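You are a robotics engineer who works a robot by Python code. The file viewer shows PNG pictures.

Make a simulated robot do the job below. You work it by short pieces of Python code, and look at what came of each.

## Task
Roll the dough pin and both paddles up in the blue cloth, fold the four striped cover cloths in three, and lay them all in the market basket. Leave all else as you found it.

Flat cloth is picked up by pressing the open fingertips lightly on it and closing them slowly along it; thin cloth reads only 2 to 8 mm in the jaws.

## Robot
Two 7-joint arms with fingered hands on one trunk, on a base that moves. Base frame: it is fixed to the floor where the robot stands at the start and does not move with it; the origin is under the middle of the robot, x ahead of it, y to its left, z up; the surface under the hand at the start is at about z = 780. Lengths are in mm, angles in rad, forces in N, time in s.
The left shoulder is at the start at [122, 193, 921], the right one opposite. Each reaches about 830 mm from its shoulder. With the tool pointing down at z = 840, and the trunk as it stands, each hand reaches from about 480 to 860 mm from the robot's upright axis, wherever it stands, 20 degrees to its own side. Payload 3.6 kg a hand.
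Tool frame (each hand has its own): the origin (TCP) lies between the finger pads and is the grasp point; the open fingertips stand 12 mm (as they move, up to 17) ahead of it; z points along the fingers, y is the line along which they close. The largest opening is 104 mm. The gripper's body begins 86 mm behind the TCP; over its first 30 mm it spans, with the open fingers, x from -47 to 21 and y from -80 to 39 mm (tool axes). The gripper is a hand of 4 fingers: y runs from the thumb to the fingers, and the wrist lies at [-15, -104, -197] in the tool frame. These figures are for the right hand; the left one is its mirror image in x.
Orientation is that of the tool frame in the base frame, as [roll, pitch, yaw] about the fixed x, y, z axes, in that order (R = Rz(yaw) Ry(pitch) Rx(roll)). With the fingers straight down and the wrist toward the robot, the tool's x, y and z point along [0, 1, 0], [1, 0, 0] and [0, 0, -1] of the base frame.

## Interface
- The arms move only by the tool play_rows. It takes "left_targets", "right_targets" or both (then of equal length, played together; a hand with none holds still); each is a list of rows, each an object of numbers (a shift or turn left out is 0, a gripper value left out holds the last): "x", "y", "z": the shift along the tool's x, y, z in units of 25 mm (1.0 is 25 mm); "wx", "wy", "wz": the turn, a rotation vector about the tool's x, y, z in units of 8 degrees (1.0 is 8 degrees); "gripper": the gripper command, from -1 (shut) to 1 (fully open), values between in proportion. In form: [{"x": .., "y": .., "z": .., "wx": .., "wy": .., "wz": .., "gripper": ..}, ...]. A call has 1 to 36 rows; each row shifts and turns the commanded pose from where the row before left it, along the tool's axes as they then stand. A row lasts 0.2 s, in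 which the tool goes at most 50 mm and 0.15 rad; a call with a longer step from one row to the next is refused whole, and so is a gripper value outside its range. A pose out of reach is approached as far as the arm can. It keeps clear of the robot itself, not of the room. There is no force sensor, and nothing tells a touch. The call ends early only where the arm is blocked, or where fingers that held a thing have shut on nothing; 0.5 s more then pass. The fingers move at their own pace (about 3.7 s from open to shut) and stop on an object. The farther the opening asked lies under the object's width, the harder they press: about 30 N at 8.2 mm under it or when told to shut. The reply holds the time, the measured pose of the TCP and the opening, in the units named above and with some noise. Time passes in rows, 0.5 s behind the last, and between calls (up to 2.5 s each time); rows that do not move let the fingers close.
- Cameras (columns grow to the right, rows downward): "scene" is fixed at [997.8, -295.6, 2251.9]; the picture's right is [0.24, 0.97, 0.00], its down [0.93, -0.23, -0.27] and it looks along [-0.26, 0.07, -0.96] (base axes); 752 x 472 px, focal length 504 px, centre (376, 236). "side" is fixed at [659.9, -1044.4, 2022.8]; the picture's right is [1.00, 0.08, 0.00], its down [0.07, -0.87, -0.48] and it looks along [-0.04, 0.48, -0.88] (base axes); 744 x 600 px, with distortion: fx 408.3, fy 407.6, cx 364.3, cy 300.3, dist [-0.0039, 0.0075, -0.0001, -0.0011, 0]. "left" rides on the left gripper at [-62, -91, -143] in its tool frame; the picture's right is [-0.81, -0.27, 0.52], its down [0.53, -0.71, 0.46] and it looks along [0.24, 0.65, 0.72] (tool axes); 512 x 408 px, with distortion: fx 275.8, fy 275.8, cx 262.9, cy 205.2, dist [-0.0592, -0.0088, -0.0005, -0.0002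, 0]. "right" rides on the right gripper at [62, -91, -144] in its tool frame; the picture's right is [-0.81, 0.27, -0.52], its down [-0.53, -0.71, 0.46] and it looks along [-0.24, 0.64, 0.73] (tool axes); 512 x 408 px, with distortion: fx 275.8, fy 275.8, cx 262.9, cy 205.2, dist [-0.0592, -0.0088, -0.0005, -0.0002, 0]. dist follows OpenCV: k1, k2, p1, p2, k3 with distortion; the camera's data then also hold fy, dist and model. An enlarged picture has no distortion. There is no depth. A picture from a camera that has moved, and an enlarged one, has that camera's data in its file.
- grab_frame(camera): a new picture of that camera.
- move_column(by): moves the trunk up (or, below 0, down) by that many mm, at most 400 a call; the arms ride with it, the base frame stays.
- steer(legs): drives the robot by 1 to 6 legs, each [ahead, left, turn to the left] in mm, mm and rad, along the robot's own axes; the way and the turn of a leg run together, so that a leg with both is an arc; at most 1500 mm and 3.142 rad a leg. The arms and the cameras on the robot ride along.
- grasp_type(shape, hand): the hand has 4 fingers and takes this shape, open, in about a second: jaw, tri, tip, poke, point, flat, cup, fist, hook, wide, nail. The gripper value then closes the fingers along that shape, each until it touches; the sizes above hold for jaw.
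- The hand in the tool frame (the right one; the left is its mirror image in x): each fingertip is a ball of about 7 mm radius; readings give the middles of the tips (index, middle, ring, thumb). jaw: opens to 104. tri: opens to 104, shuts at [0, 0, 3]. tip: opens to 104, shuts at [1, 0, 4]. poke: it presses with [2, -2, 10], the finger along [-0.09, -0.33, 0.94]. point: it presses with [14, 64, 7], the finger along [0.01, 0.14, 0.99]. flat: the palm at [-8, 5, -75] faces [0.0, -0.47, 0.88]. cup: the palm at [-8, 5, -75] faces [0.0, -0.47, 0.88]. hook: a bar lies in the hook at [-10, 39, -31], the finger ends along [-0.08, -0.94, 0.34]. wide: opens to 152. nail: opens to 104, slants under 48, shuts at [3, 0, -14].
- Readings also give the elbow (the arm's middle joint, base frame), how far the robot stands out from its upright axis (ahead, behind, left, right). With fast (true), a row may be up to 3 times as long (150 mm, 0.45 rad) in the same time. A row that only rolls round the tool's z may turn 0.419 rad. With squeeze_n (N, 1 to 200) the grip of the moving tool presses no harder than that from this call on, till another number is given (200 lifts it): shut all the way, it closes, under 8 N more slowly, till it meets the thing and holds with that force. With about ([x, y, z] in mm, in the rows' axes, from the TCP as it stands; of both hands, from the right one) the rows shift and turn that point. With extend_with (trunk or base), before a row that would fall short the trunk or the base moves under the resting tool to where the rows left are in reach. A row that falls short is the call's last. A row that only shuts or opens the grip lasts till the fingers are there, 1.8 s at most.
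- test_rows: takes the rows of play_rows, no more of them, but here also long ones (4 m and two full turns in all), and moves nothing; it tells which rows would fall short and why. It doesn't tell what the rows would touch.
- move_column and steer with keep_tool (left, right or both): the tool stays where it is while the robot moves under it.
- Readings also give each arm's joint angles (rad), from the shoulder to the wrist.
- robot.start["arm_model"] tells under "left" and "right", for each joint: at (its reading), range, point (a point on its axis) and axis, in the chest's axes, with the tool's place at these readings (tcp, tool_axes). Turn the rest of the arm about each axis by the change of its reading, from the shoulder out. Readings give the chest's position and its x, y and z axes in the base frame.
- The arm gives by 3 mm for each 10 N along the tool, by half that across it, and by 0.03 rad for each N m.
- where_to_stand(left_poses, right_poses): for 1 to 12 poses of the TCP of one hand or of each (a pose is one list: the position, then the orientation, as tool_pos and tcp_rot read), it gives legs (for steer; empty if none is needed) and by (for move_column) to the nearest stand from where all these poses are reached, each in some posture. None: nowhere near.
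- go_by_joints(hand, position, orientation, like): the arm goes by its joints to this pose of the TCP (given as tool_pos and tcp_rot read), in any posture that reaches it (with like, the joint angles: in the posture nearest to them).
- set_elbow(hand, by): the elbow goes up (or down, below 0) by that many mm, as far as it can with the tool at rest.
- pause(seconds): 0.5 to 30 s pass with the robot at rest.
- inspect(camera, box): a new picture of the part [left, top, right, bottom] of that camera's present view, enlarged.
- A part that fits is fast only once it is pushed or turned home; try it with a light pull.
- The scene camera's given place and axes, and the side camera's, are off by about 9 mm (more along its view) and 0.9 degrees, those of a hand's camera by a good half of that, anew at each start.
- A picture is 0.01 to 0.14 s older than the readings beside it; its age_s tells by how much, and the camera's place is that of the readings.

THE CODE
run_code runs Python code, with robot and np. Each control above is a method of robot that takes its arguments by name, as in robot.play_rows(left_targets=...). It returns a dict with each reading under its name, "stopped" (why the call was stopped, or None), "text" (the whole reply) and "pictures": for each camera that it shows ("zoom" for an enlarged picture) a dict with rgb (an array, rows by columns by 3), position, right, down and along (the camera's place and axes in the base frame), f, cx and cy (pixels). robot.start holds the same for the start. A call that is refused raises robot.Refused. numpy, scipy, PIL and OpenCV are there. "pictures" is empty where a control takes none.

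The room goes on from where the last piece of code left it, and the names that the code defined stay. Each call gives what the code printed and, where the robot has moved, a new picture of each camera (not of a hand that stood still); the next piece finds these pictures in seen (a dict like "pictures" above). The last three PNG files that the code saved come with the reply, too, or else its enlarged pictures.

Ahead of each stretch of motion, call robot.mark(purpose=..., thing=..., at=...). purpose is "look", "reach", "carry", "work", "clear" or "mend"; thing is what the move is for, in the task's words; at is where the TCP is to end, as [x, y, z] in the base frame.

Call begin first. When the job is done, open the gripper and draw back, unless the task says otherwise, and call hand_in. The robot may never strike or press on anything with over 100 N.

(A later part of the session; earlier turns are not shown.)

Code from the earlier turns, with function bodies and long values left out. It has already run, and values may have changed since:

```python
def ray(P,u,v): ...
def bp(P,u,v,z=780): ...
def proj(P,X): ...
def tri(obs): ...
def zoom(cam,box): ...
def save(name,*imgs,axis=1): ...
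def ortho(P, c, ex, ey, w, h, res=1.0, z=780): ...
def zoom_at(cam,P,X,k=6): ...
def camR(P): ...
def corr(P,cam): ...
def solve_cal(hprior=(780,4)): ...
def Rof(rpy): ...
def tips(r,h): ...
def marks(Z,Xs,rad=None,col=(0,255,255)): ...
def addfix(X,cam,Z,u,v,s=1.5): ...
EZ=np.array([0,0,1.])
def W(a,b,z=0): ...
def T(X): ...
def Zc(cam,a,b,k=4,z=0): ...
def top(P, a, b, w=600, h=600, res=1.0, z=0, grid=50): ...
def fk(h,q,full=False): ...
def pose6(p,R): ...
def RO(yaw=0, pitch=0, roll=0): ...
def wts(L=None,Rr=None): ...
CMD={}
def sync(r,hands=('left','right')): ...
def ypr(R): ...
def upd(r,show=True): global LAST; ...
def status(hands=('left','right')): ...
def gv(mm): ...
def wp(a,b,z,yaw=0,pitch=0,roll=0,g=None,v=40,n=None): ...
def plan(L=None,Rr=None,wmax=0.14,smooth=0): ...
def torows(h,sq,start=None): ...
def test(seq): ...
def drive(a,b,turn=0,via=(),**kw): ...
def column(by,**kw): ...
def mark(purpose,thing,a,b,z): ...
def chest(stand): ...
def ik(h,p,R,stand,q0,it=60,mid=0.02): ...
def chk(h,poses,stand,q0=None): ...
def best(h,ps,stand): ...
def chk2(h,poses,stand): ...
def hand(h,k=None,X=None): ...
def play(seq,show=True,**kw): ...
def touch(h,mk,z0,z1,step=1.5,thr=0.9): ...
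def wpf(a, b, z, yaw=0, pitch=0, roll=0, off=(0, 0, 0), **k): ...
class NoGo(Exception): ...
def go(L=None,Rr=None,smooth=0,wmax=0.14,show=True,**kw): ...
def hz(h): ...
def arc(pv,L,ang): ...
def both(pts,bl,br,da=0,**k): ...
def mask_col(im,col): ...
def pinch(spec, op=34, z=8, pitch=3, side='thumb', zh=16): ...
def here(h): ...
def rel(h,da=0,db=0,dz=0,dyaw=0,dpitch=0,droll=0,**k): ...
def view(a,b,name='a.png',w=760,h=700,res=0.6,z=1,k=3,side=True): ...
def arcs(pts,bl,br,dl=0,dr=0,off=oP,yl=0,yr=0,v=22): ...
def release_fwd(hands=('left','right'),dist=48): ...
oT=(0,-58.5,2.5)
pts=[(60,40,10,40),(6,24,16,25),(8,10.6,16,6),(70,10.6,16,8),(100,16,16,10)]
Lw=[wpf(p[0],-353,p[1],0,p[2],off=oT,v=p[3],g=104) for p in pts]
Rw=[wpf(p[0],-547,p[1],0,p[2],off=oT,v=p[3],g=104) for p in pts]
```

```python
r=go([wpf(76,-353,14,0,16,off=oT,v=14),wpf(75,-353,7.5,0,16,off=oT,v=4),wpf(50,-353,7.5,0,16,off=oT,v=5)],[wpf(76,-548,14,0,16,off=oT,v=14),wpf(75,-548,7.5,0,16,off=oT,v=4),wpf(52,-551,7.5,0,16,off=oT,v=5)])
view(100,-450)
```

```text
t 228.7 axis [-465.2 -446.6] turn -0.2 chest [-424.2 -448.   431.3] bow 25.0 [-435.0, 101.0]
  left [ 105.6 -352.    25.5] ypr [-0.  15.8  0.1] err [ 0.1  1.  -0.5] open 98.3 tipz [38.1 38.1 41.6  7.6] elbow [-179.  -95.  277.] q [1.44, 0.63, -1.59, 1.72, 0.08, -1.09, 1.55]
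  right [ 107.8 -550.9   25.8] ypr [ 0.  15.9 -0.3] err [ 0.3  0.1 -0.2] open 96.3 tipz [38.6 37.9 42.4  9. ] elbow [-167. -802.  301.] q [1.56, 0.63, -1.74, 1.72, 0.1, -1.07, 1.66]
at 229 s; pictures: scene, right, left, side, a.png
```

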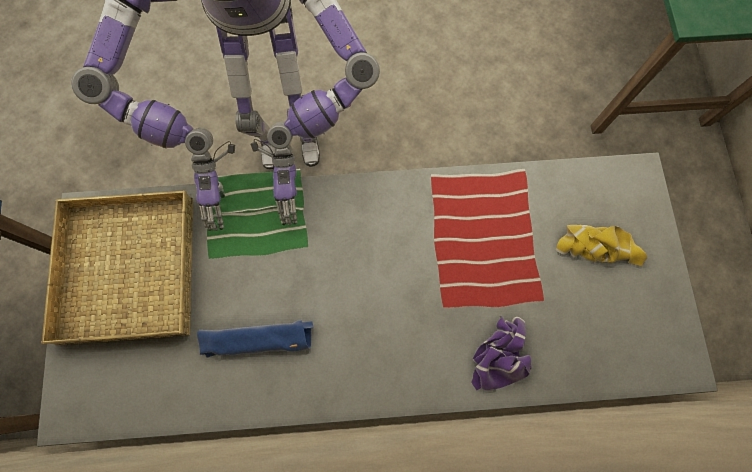

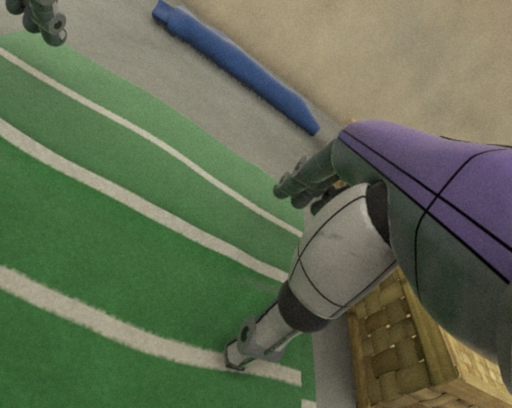

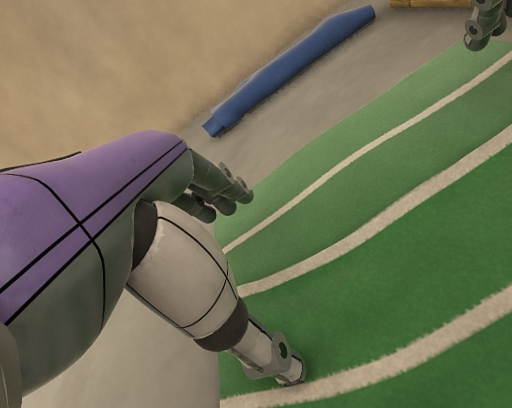

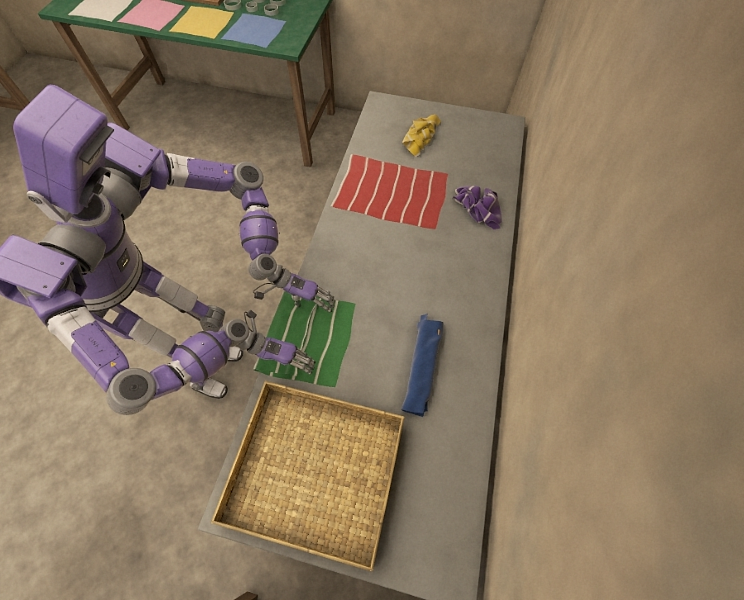

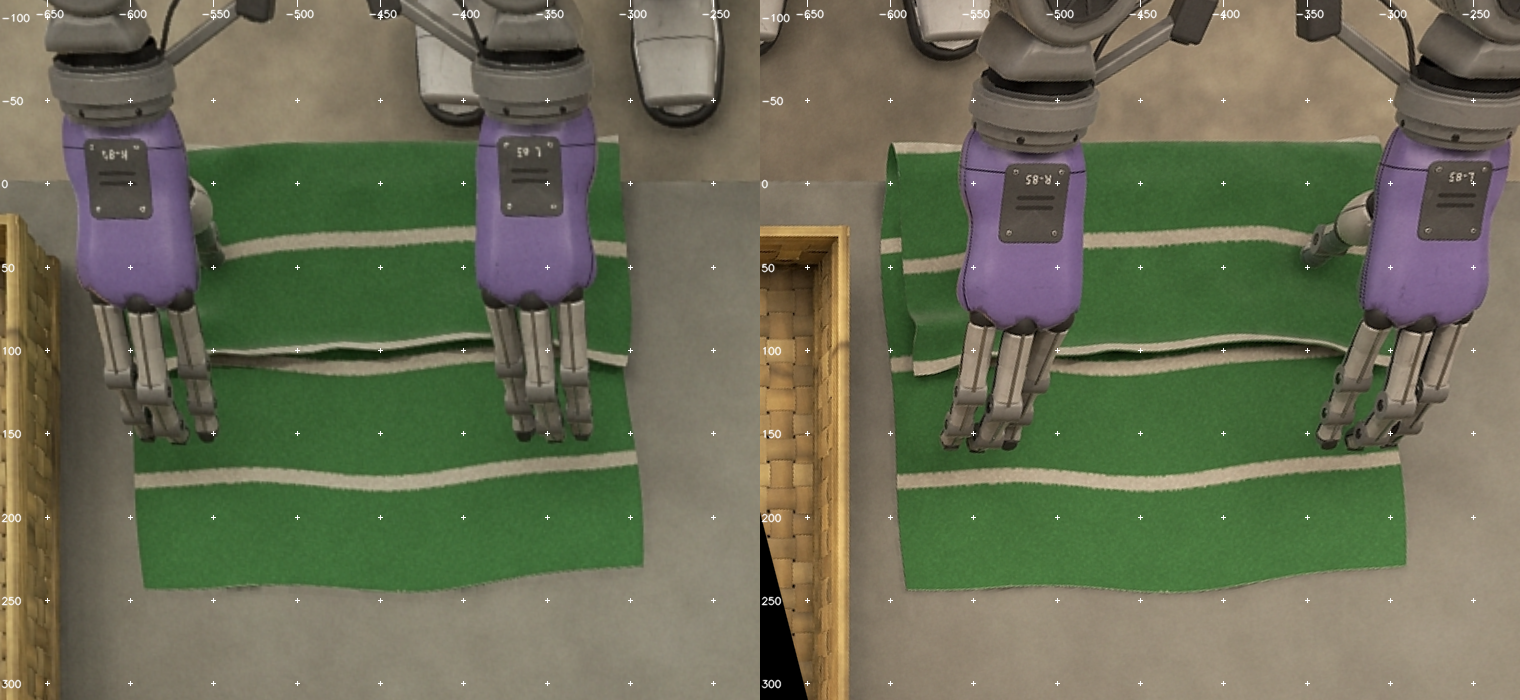

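```python
r=go([wpf(38,-353,7.8,0,16,off=oT,v=5)],[wpf(30,-551,7.0,0,16,off=oT,v=5)],show=False)
mark('reach','green cover cloth',200,-450,10)
r=go([rel('left',0,0,16,v=10),wp(192,-345,30,0,2.5,g=40,v=25,n=6)],[rel('right',0,0,16,v=10),wp(196,-550,30,0,2.5,g=40,v=25,n=6)],smooth=1)
view(100,-450)
Lc=hand('left'); Rc=hand('right')
save('b.png',top(Lc,210,-450,800,220,0.5,z=1),top(Rc,210,-450,800,220,0.5,z=1),axis=0)
```

```text
t 233.7 axis [-465.2 -446.6] turn -0.2 chest [-424.6 -448.   431.5] bow 24.9 [-435.0, 101.0]
  left [ 192.1 -344.6   29. ] ypr [-0.   2.4  0. ] err [ 0.1  0.4 -1. ] open 38.0 tipz [26.4 25.5 29.9 24.7] elbow [-134. -153.  307.] q [1.6, 0.43, -1.55, 1.18, 0.65, -0.88, 1.1]
  right [ 196.2 -550.1   29.7] ypr [0.1 2.6 0.2] err [ 0.2 -0.1 -0.3] open 39.1 tipz [27.3 26.2 30.6 25.6] elbow [-123. -738.  330.] q [1.7, 0.4, -1.74, 1.16, 0.74, -0.8, 1.19]
at 234 s; pictures: scene, right, left, side, a.png, b.png
```

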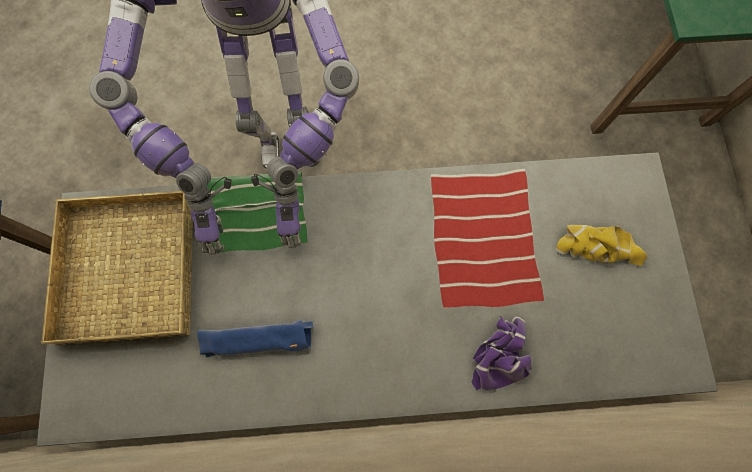

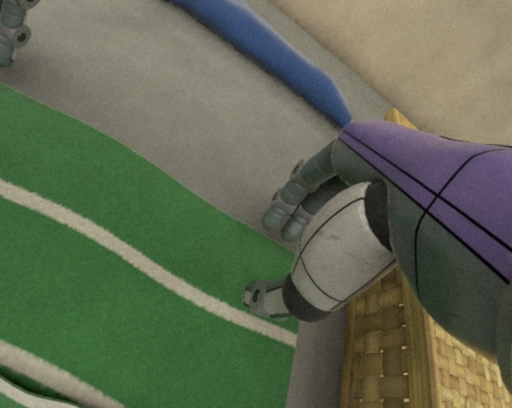

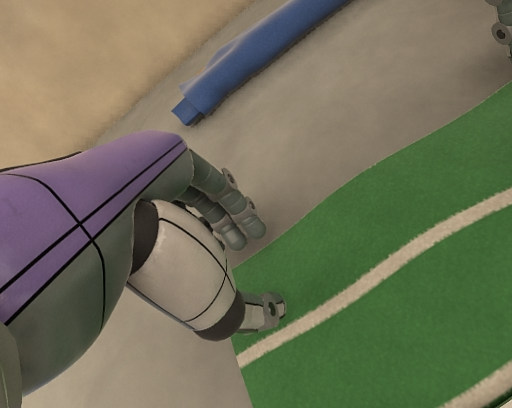

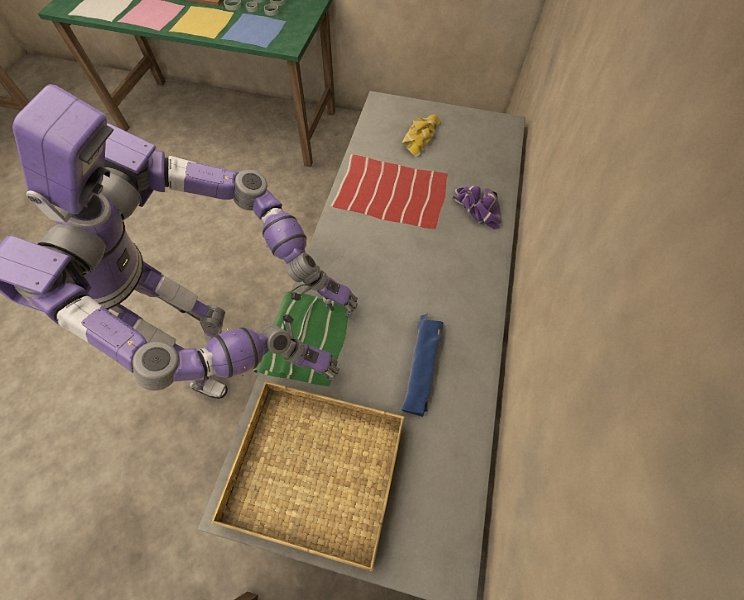

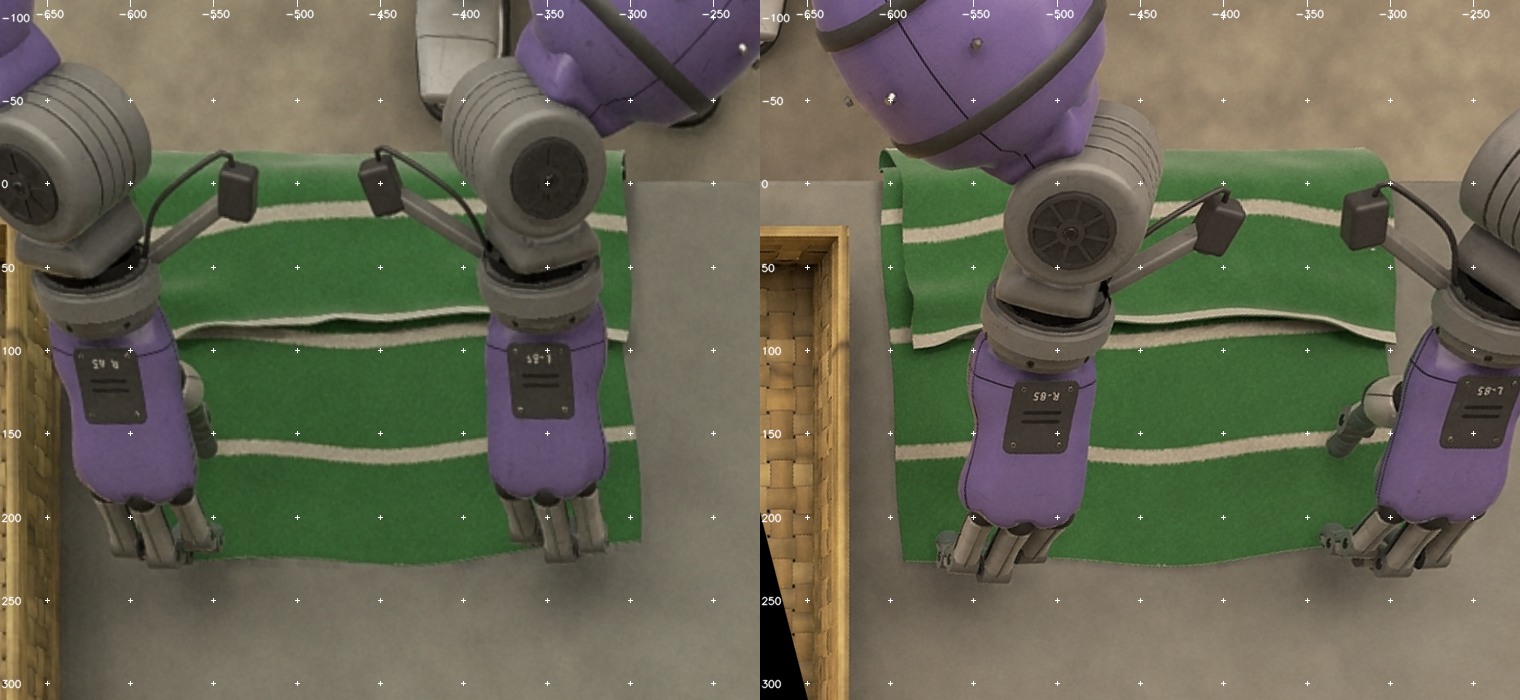

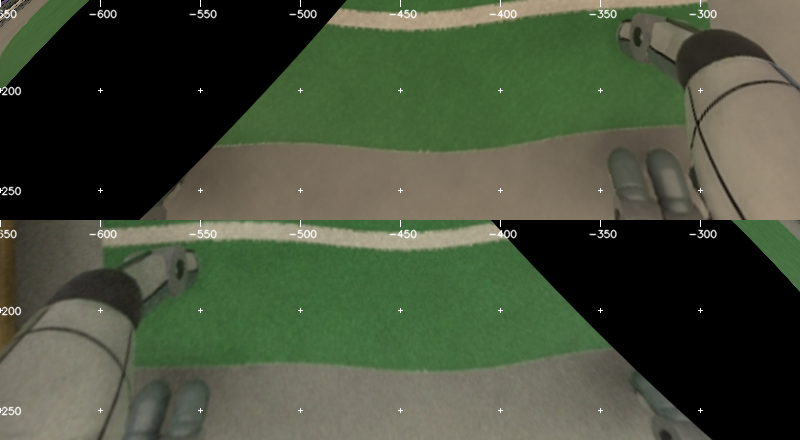

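```python
pinch({'left':(220,-345,0),'right':(227,-550,0)},op=40,z=7.5,pitch=2.5,side='fingers')
mark('work','green cover cloth',200,-450,28)
r=go([rel('left',14,0,18,v=8)],[rel('right',10,0,18,v=8)])
save('a.png',hz('right'),hz('left'),Zc('side',150,-450,5,20))
```

```text
t 235.2 axis [-465.2 -446.6] turn -0.2 chest [-425.8 -448.2  431.5] bow 24.9 [-435.0, 101.0]
  left [ 199.6 -344.6   11.9] ypr [ 0.1  2.5 -0.1] err [0.1 0.4 4.4] open 39.7 tipz [ 9.   9.2 12.8  7. ] elbow [-131. -167.  302.] q [1.59, 0.38, -1.58, 1.08, 0.67, -0.81, 1.08]
  right [ 206.4 -549.6   12.2] ypr [0.1 2.6 0.3] err [-0.1  0.4  4.7] open 40.0 tipz [ 9.8 10.  13.1  8.1] elbow [-122. -720.  318.] q [1.67, 0.35, -1.73, 1.02, 0.76, -0.74, 1.14]
t 237.9 axis [-465.2 -446.6] turn -0.2 chest [-424.9 -448.   431.3] bow 24.9 [-435.0, 101.0]
  left [ 181.8 -345.3   10.7] ypr [-0.   2.8 -0.1] err [ 1.3 -0.3  2.2] open 4.3 tipz [ 7.7  9.6 10.5 13.5] elbow [-138. -151.  299.] q [1.57, 0.44, -1.57, 1.2, 0.6, -0.86, 1.16]
  right [ 188.  -548.8   10.3] ypr [0.1 2.8 0.3] err [0.5 1.2 1.8] open 5.2 tipz [ 8.5  9.2 11.1 10.8] elbow [-127. -737.  317.] q [1.66, 0.4, -1.73, 1.16, 0.68, -0.79, 1.22]
left [[-6.0, 12.6, 3.6], [10.8, 4.9, 1.3], [27.1, 4.8, 0.4], [-1.2, 5.4, -2.5]]
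right [[5.9, 8.7, 2.3], [-11.8, 6.7, 1.4], [-27.9, 5.0, -0.7], [0.6, 0.7, -0.5]]
t 239.0 axis [-465.2 -446.6] turn -0.2 chest [-424.1 -448.   431.2] bow 25.0 [-435.0, 101.0]
  left [ 194.4 -344.2   25.5] ypr [-0.   2.5  0. ] err [-0.1  0.8 -1. ] open 0.6 tipz [20.7 23.8 26.4 27.7] elbow [-132. -155.  307.] q [1.6, 0.42, -1.56, 1.16, 0.66, -0.87, 1.1]
  right [ 197.7 -549.9   26.2] ypr [0.1 2.6 0.2] err [ 0.2  0.1 -0.3] open 1.2 tipz [22.2 23.5 27.1 26.7] elbow [-125. -736.  325.] q [1.69, 0.4, -1.71, 1.14, 0.72, -0.81, 1.17]
at 239 s; pictures: scene, right, left, side, a.png
```

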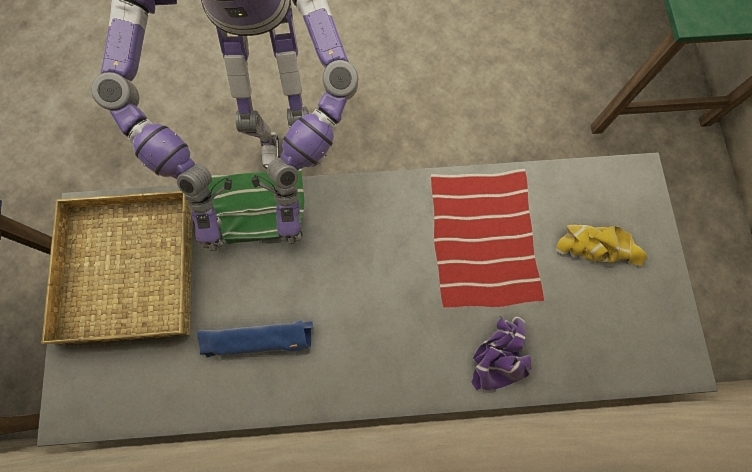

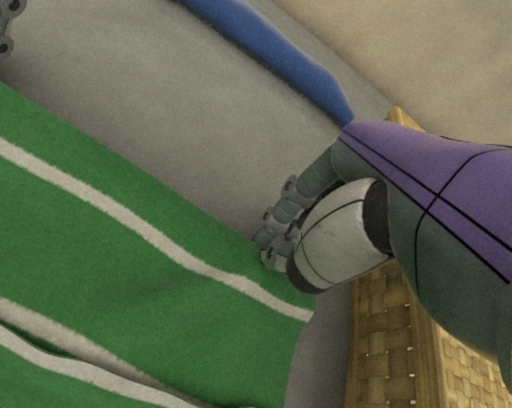

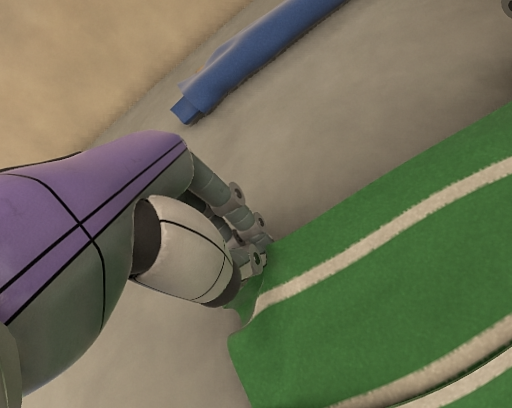

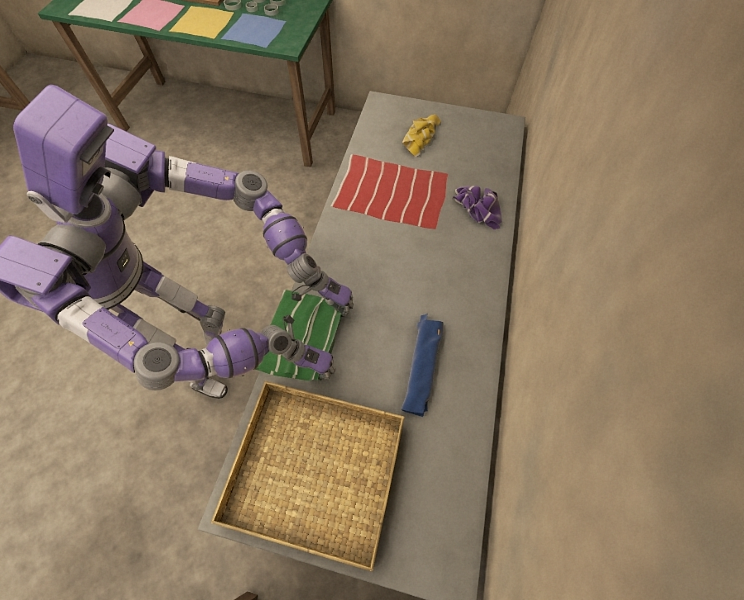

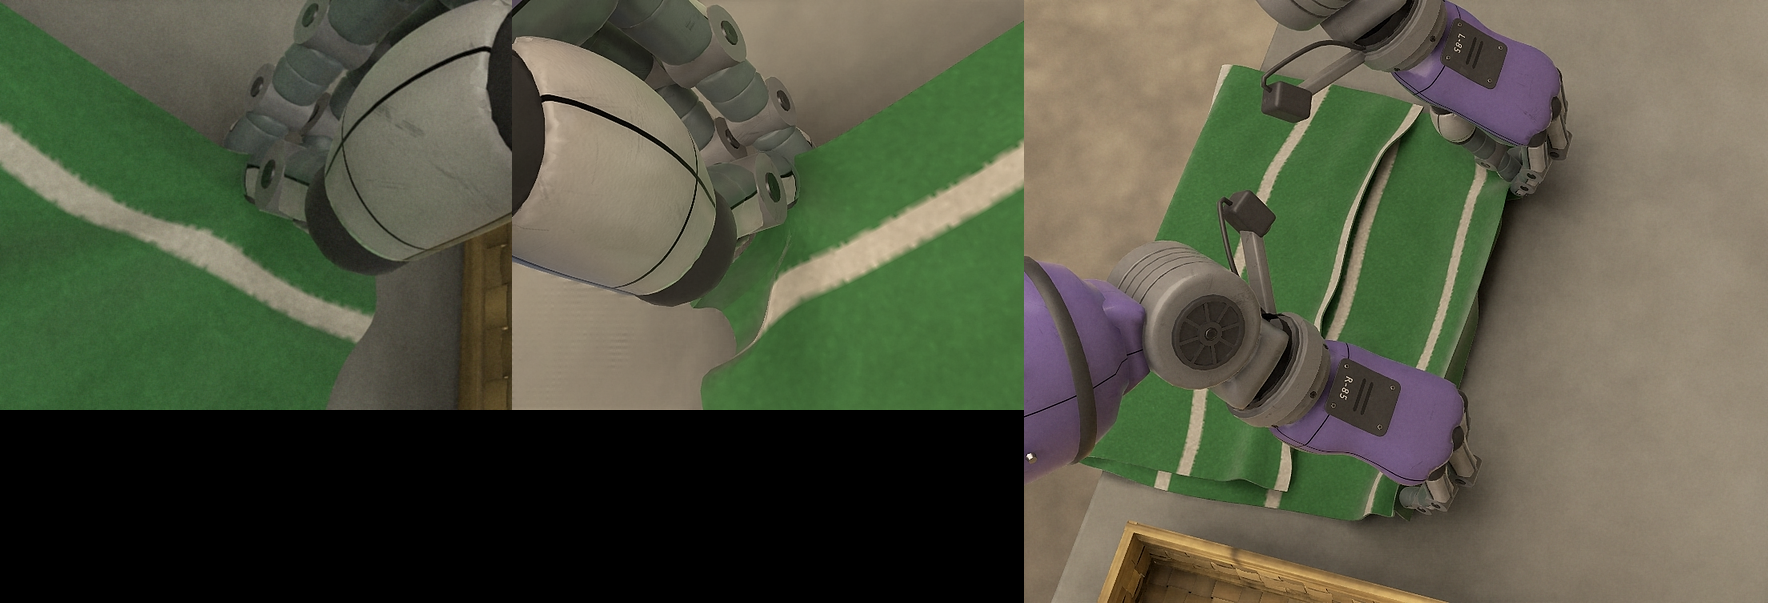

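```python
r=go([wp(260,-343,24,0,12,v=16)],[wp(257,-550,24,0,12,v=16)])
view(130,-450)
```

```text
t 240.7 axis [-465.2 -446.6] turn -0.2 chest [-424.3 -448.   431.9] bow 24.9 [-435.0, 101.0]
  left [ 260.2 -343.1   23.6] ypr [-0.2 12.1 -0.1] err [ 0.2 -0.1 -0.4] open 0.0 tipz [20.8 22.1 24.2 26.4] elbow [-124. -203.  297.] q [1.58, 0.26, -1.53, 0.8, 0.53, -0.62, 1.08]
  right [ 257.2 -549.9   23.9] ypr [-0.2 12.  -0.1] err [ 0.2  0.1 -0.1] open 1.2 tipz [21.2 22.4 25.5 24.5] elbow [-119. -691.  311.] q [1.65, 0.26, -1.71, 0.82, 0.58, -0.6, 1.22]
at 241 s; pictures: scene, right, left, side, a.png
```

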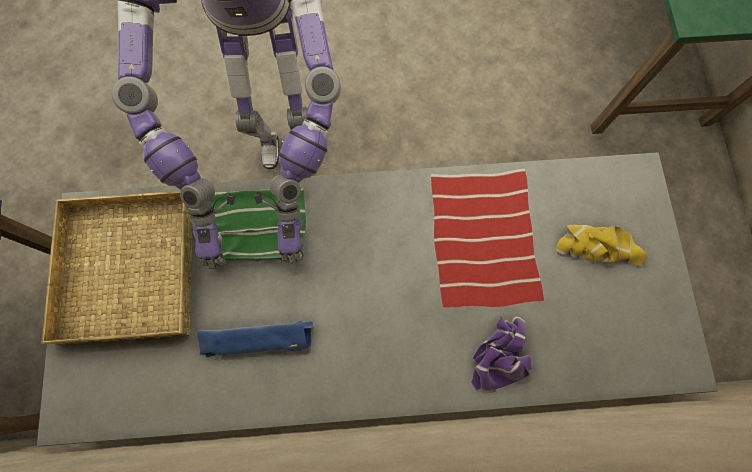

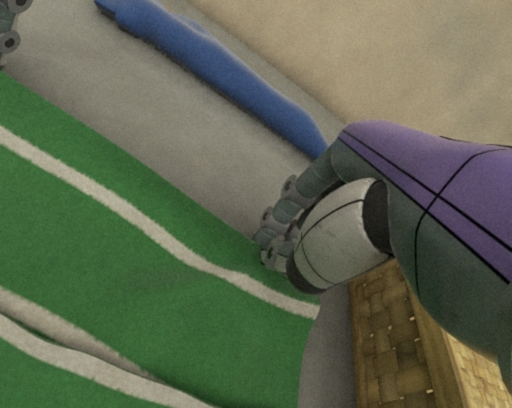

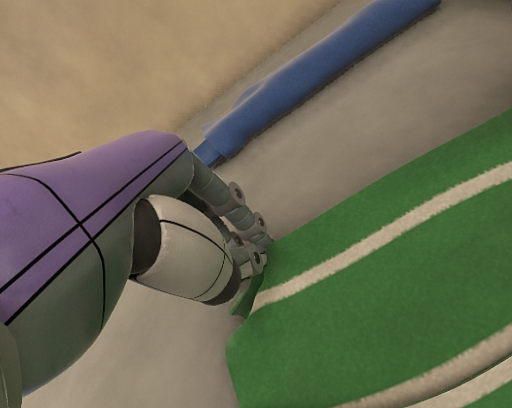

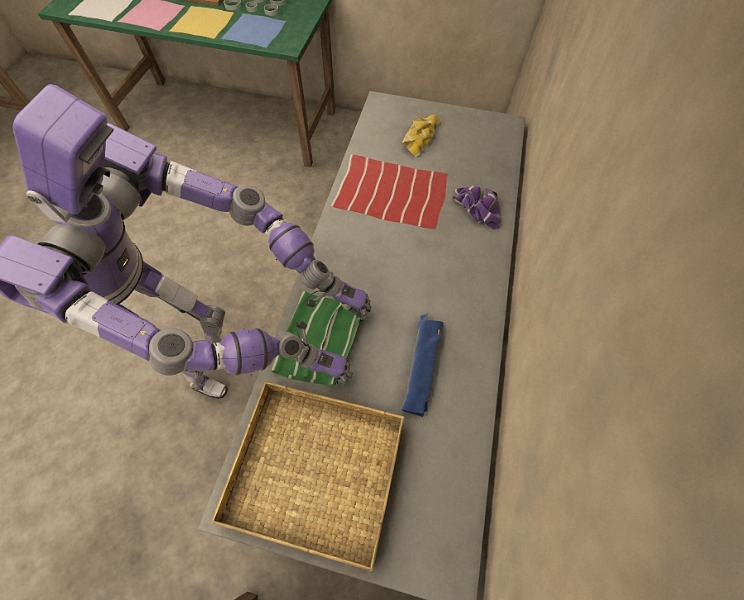

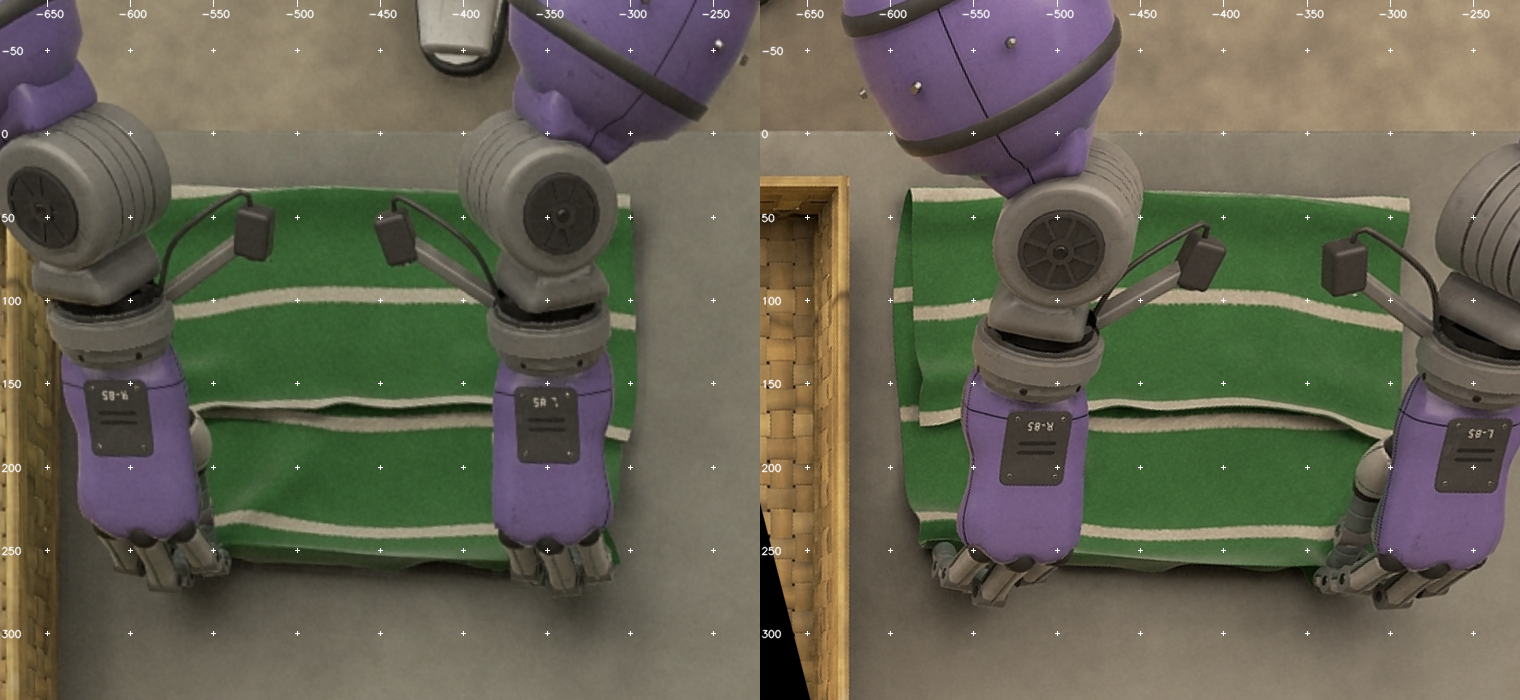

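```python
mark('work','green cover cloth',92,-450,22)
r=go(*arcs([(246,44,16),(214,76,22),(175,86,28),(136,72,34),(110,42,39,16),(98,17,42,9)],-345,-552,2,-2,v=20),smooth=1)
view(130,-450)
save('b.png',hz('right'),hz('left'),Zc('side',100,-480,6,20))
```

```text
t 244.9 axis [-465.2 -446.6] turn -0.2 chest [-424.2 -447.9  431.4] bow 25.0 [-435.0, 101.0]
  left [  90.8 -345.1   19.8] ypr [-0.1 42.1  0.1] err [-0.2 -0.1 -1.2] open 0.0 tipz [24.3 19.9 20.4 22.5] elbow [-226.  -94.  224.] q [1.18, 0.64, -1.6, 1.7, -0.72, -1.18, 1.92]
  right [  87.3 -551.5   20.8] ypr [ 0.2 42.  -0.2] err [ 0.3  0.5 -0.2] open 0.9 tipz [22.6 22.8 23.8 21.4] elbow [-205. -801.  245.] q [1.3, 0.63, -1.78, 1.71, -0.66, -1.26, 2.0]
at 245 s; pictures: scene, right, left, side, a.png, b.png
```

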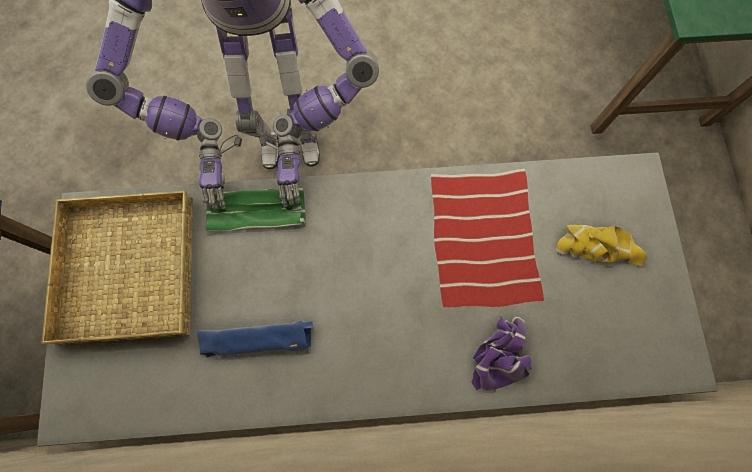

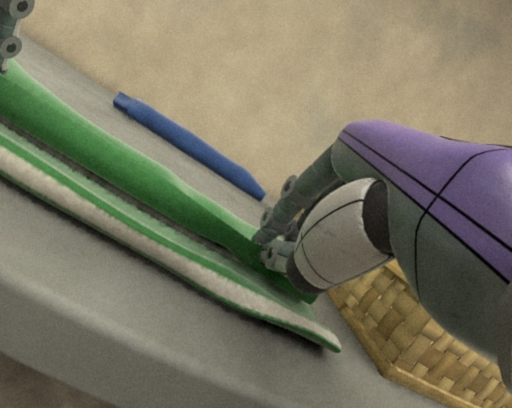

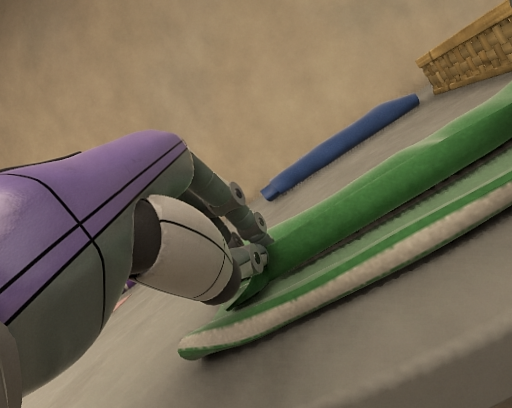

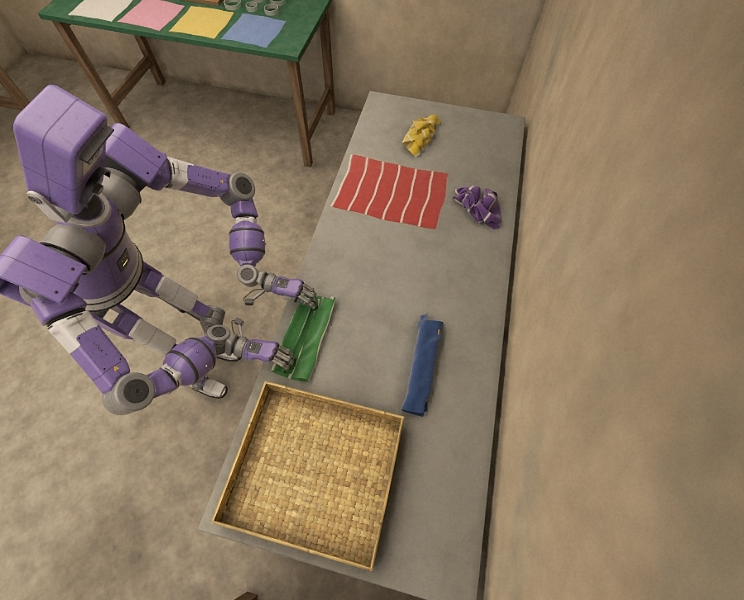

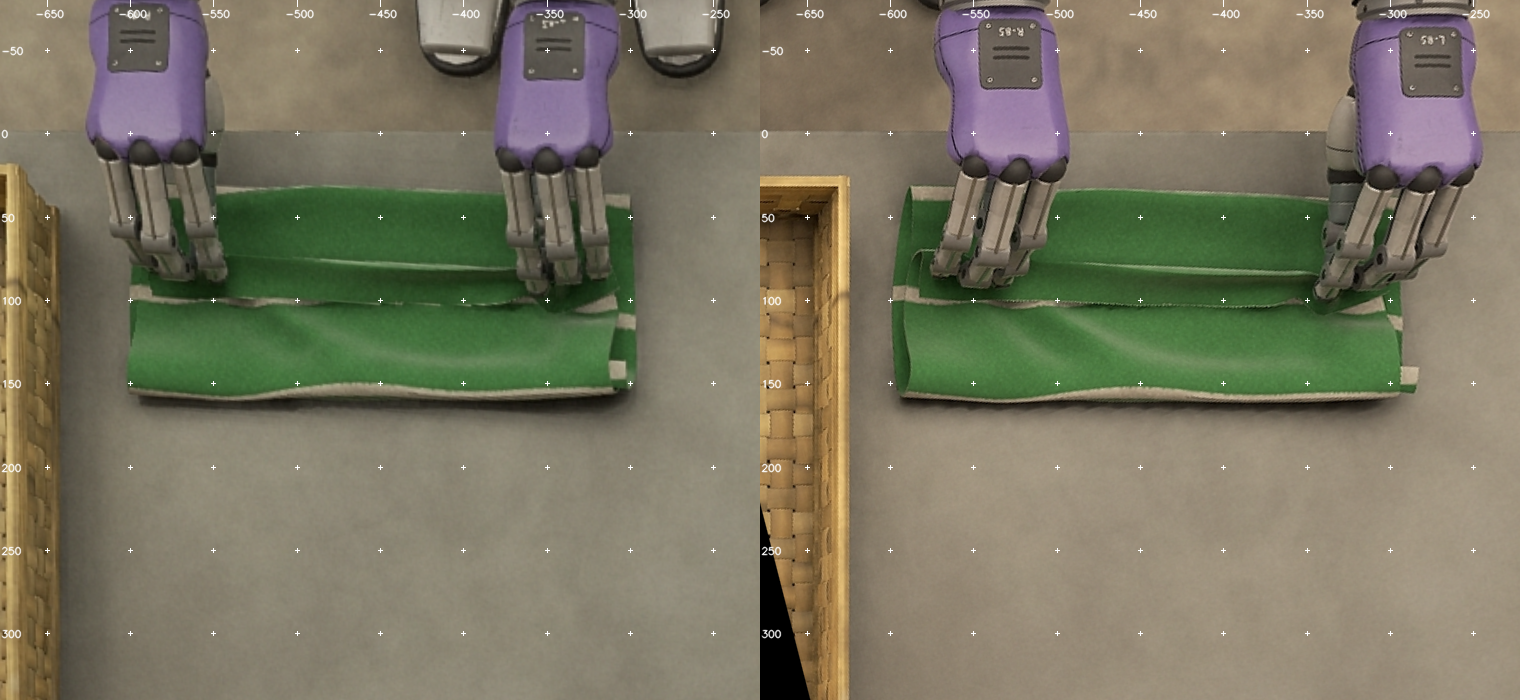

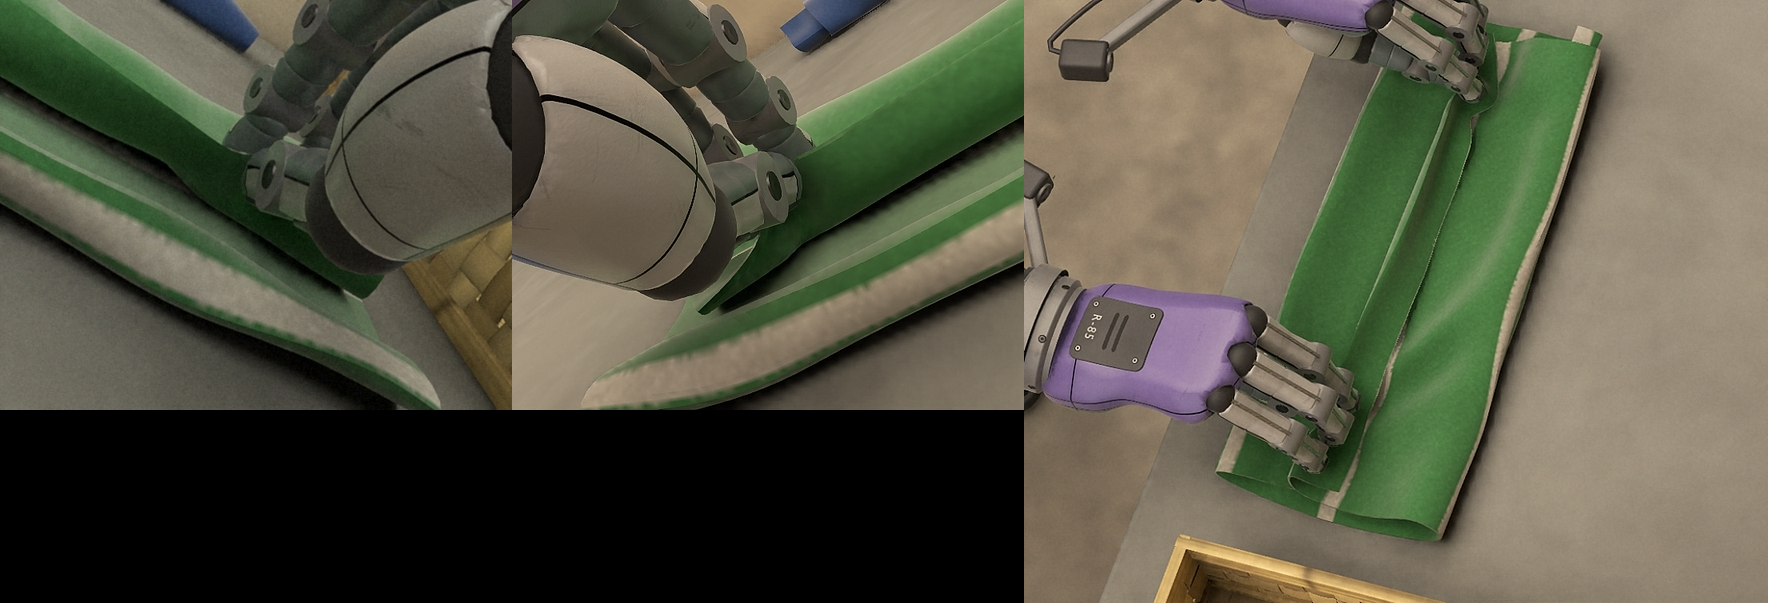

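```python
def toolshift(h,d,**k):
    p,R=CMD[h]; return dict(p=p+R@np.array(d,float),R=R,g=k.get('g'),v=k.get('v',40),n=k.get('n'))
def release(sign,hands=('left','right'),op=58,dist=62,pre=0):
    # sign=-1: thumb stays and the hand draws toward its wrist; +1: fingers stay and the hand goes ahead
    Wd={}
    for h in hands:
        p,R=CMD[h]; fw=R[:,1].copy(); fw[2]=0; fw/=np.linalg.norm(fw)
        p=p+fw*pre; p1=p-sign*R[:,1]*(op/2+2); p2=p1+sign*fw*dist+EZ*6
        Wd[h]=([dict(p=p,R=R,g=None,v=5,n=None)] if pre else [])+[dict(p=p1,R=R,g=(8,op),v=40,n=8),dict(p=p1,R=R,g=None,v=40,n=2),dict(p=p2,R=R,g=None,v=12,n=None)]
    return Wd
mark('clear','green cover cloth',50,-450,60)
Wd=release(-1,pre=10)
sq=plan(Wd['left'][:3],Wd['right'][:3]); play(sq)
i1=Zc('side',100,-480,6,20)
r=go(Wd['left'][3:],Wd['right'][3:])
view(130,-450)
save('b.png',i1,Zc('side',100,-480,6,20))
```

```text
t 247.6 axis [-465.2 -446.6] turn -0.2 chest [-424.1 -448.   431.1] bow 25.0 [-435.0, 101.0]
  left [ 124.4 -344.5   40.9] ypr [-0. 42. -0.] err [ 0.3  0.5 -0.9] open 56.8 tipz [61.7 61.4 65.6 14. ] elbow [-210.  -97.  237.] q [1.25, 0.62, -1.57, 1.66, -0.64, -1.13, 1.88]
  right [ 120.3 -552.1   42. ] ypr [ 0.2 42.  -0.1] err [ 0.3 -0.1  0.2] open 55.7 tipz [63.6 63.5 66.8 15.5] elbow [-195. -800.  255.] q [1.36, 0.62, -1.73, 1.68, -0.6, -1.19, 1.96]
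t 249.1 axis [-465.2 -446.6] turn -0.2 chest [-424.2 -447.9  431.2] bow 25.0 [-435.0, 101.0]
  left [  61.9 -344.6   47.3] ypr [-0. 42. -0.] err [-0.1  0.4 -0.5] open 56.8 tipz [68.1 67.8 72.  20.4] elbow [-233.  -76.  233.] q [1.18, 0.7, -1.61, 1.88, -0.7, -1.28, 1.85]
  right [  58.1 -552.2   48.3] ypr [ 0.2 42.1 -0.1] err [ 0.  -0.2  0.5] open 55.7 tipz [70.  69.8 73.1 21.8] elbow [-212. -820.  254.] q [1.32, 0.7, -1.79, 1.89, -0.65, -1.36, 1.93]
at 249 s; pictures: scene, right, left, side, a.png, b.png
```

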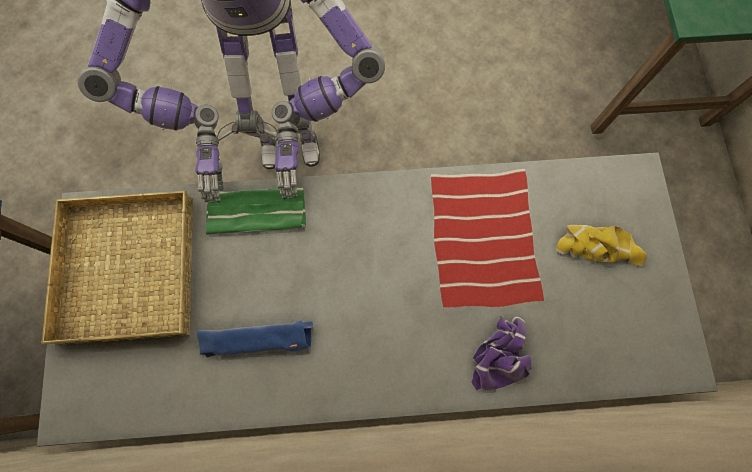

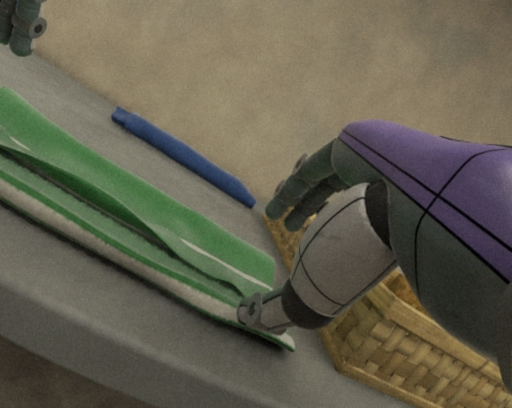

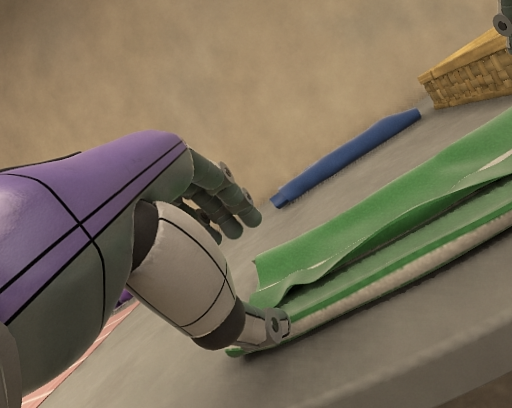

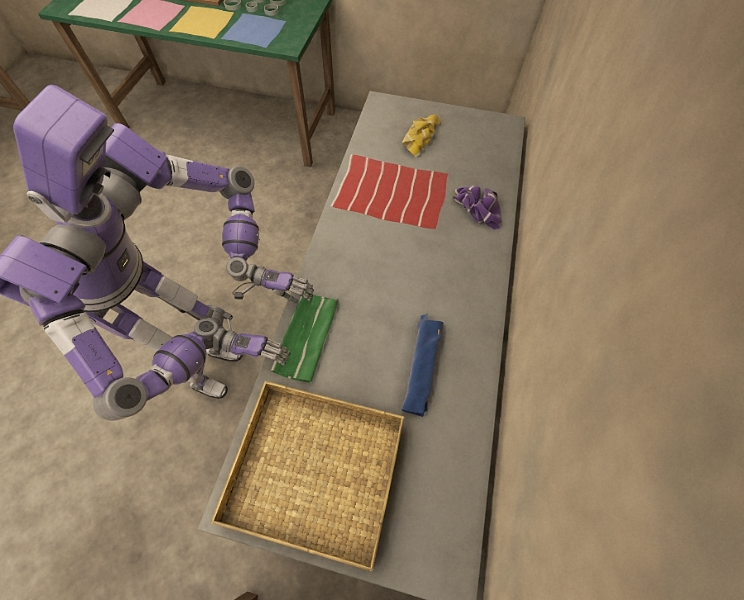

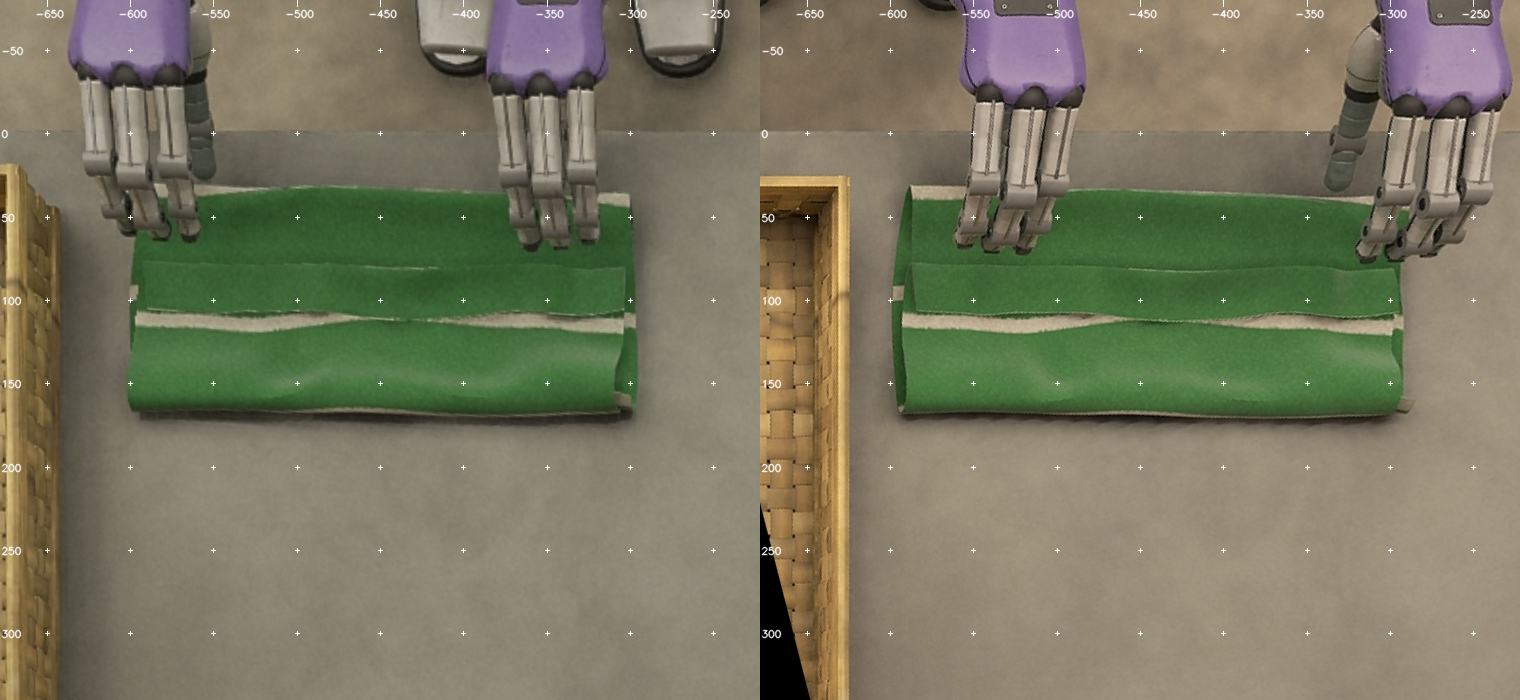

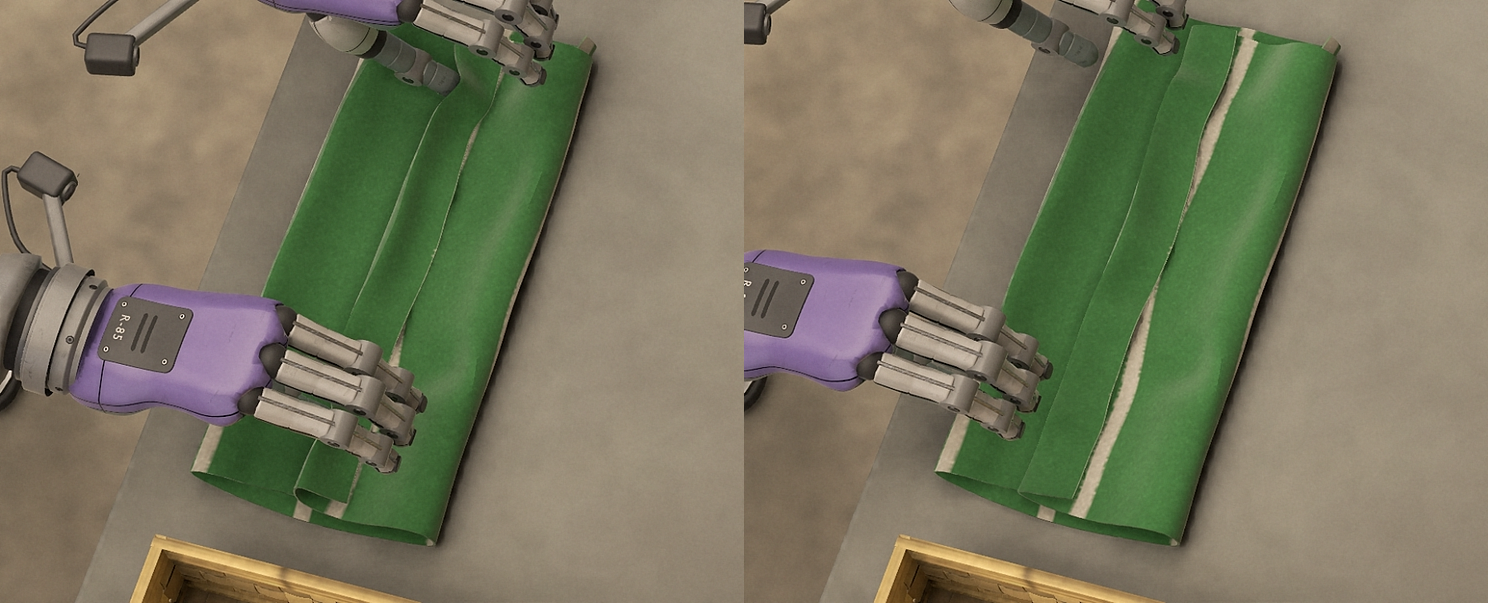

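```python
def spread(spec,side,op0=20,op1=94,z=12,pitch=0.3,zh=30):
    # spec: hand -> (a,b,yaw) of the anchoring tip. side='fingers': fingers anchor and the thumb sweeps; 'thumb': the other way
    Wd={}
    for h,(a,b,yaw) in spec.items():
        d=np.array([np.cos(np.radians(yaw)),np.sin(np.radians(yaw))]); s=-1 if side=='fingers' else 1
        c0=np.array([a,b])+s*d*(op0/2+7); c1=np.array([a,b])+s*d*(op1/2+7)
        Wd[h]=[wp(*c0,zh,yaw,pitch,g=op0,v=25),wp(*c0,z+6,yaw,pitch,v=8),wp(*c0,z,yaw,pitch,v=4),wp(*c1,z,yaw,pitch,g=(op0,op1),n=int((op1-op0)/5.2)),wp(*c1,z,yaw,pitch,n=1)]
    return Wd
mark('work','green cover cloth',100,-450,12)
Wd=spread({'left':(154,-352,0),'right':(153,-546,0)},'fingers')
r=go([wp(110,-350,48,0,20,g=20,v=25)]+Wd['left'],[wp(108,-548,48,0,20,g=20,v=25)]+Wd['right'])
print(r['left_fingertips'],r['right_fingertips'])
view(130,-450)
save('b.png',hand('right'),hand('left'),Zc('side',100,-480,6,20))
```

```text
t 254.7 axis [-465.2 -446.6] turn -0.2 chest [-424.4 -448.   430.8] bow 25.0 [-435.0, 101.0]
  left [ 101.  -352.1   13. ] ypr [ 0.2  0.7 -0.2] err [ 1.  -0.1  1. ] open 94.8 tipz [ 8.3  9.6 12.4  6.8] elbow [-165. -108.  286.] q [1.49, 0.58, -1.53, 1.6, 0.48, -1.08, 1.3]
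  right [  99.6 -545.9   12.7] ypr [ 0.1  0.6 -0.2] err [0.6 0.1 0.7] open 95.1 tipz [ 9.4  8.7 13.6  9.1] elbow [-152. -788.  312.] q [1.61, 0.58, -1.7, 1.6, 0.52, -1.03, 1.4]
[[-6.5, 46.2, 5.3], [11.0, 50.5, 4.0], [28.2, 50.4, 1.1], [-0.4, -41.0, 5.7]] [[5.6, 52.7, 3.8], [-11.3, 55.9, 4.6], [-27.8, 52.4, -0.3], [0.2, -54.8, 3.0]]
at 256 s; pictures: scene, right, left, side, a.png, b.png
```

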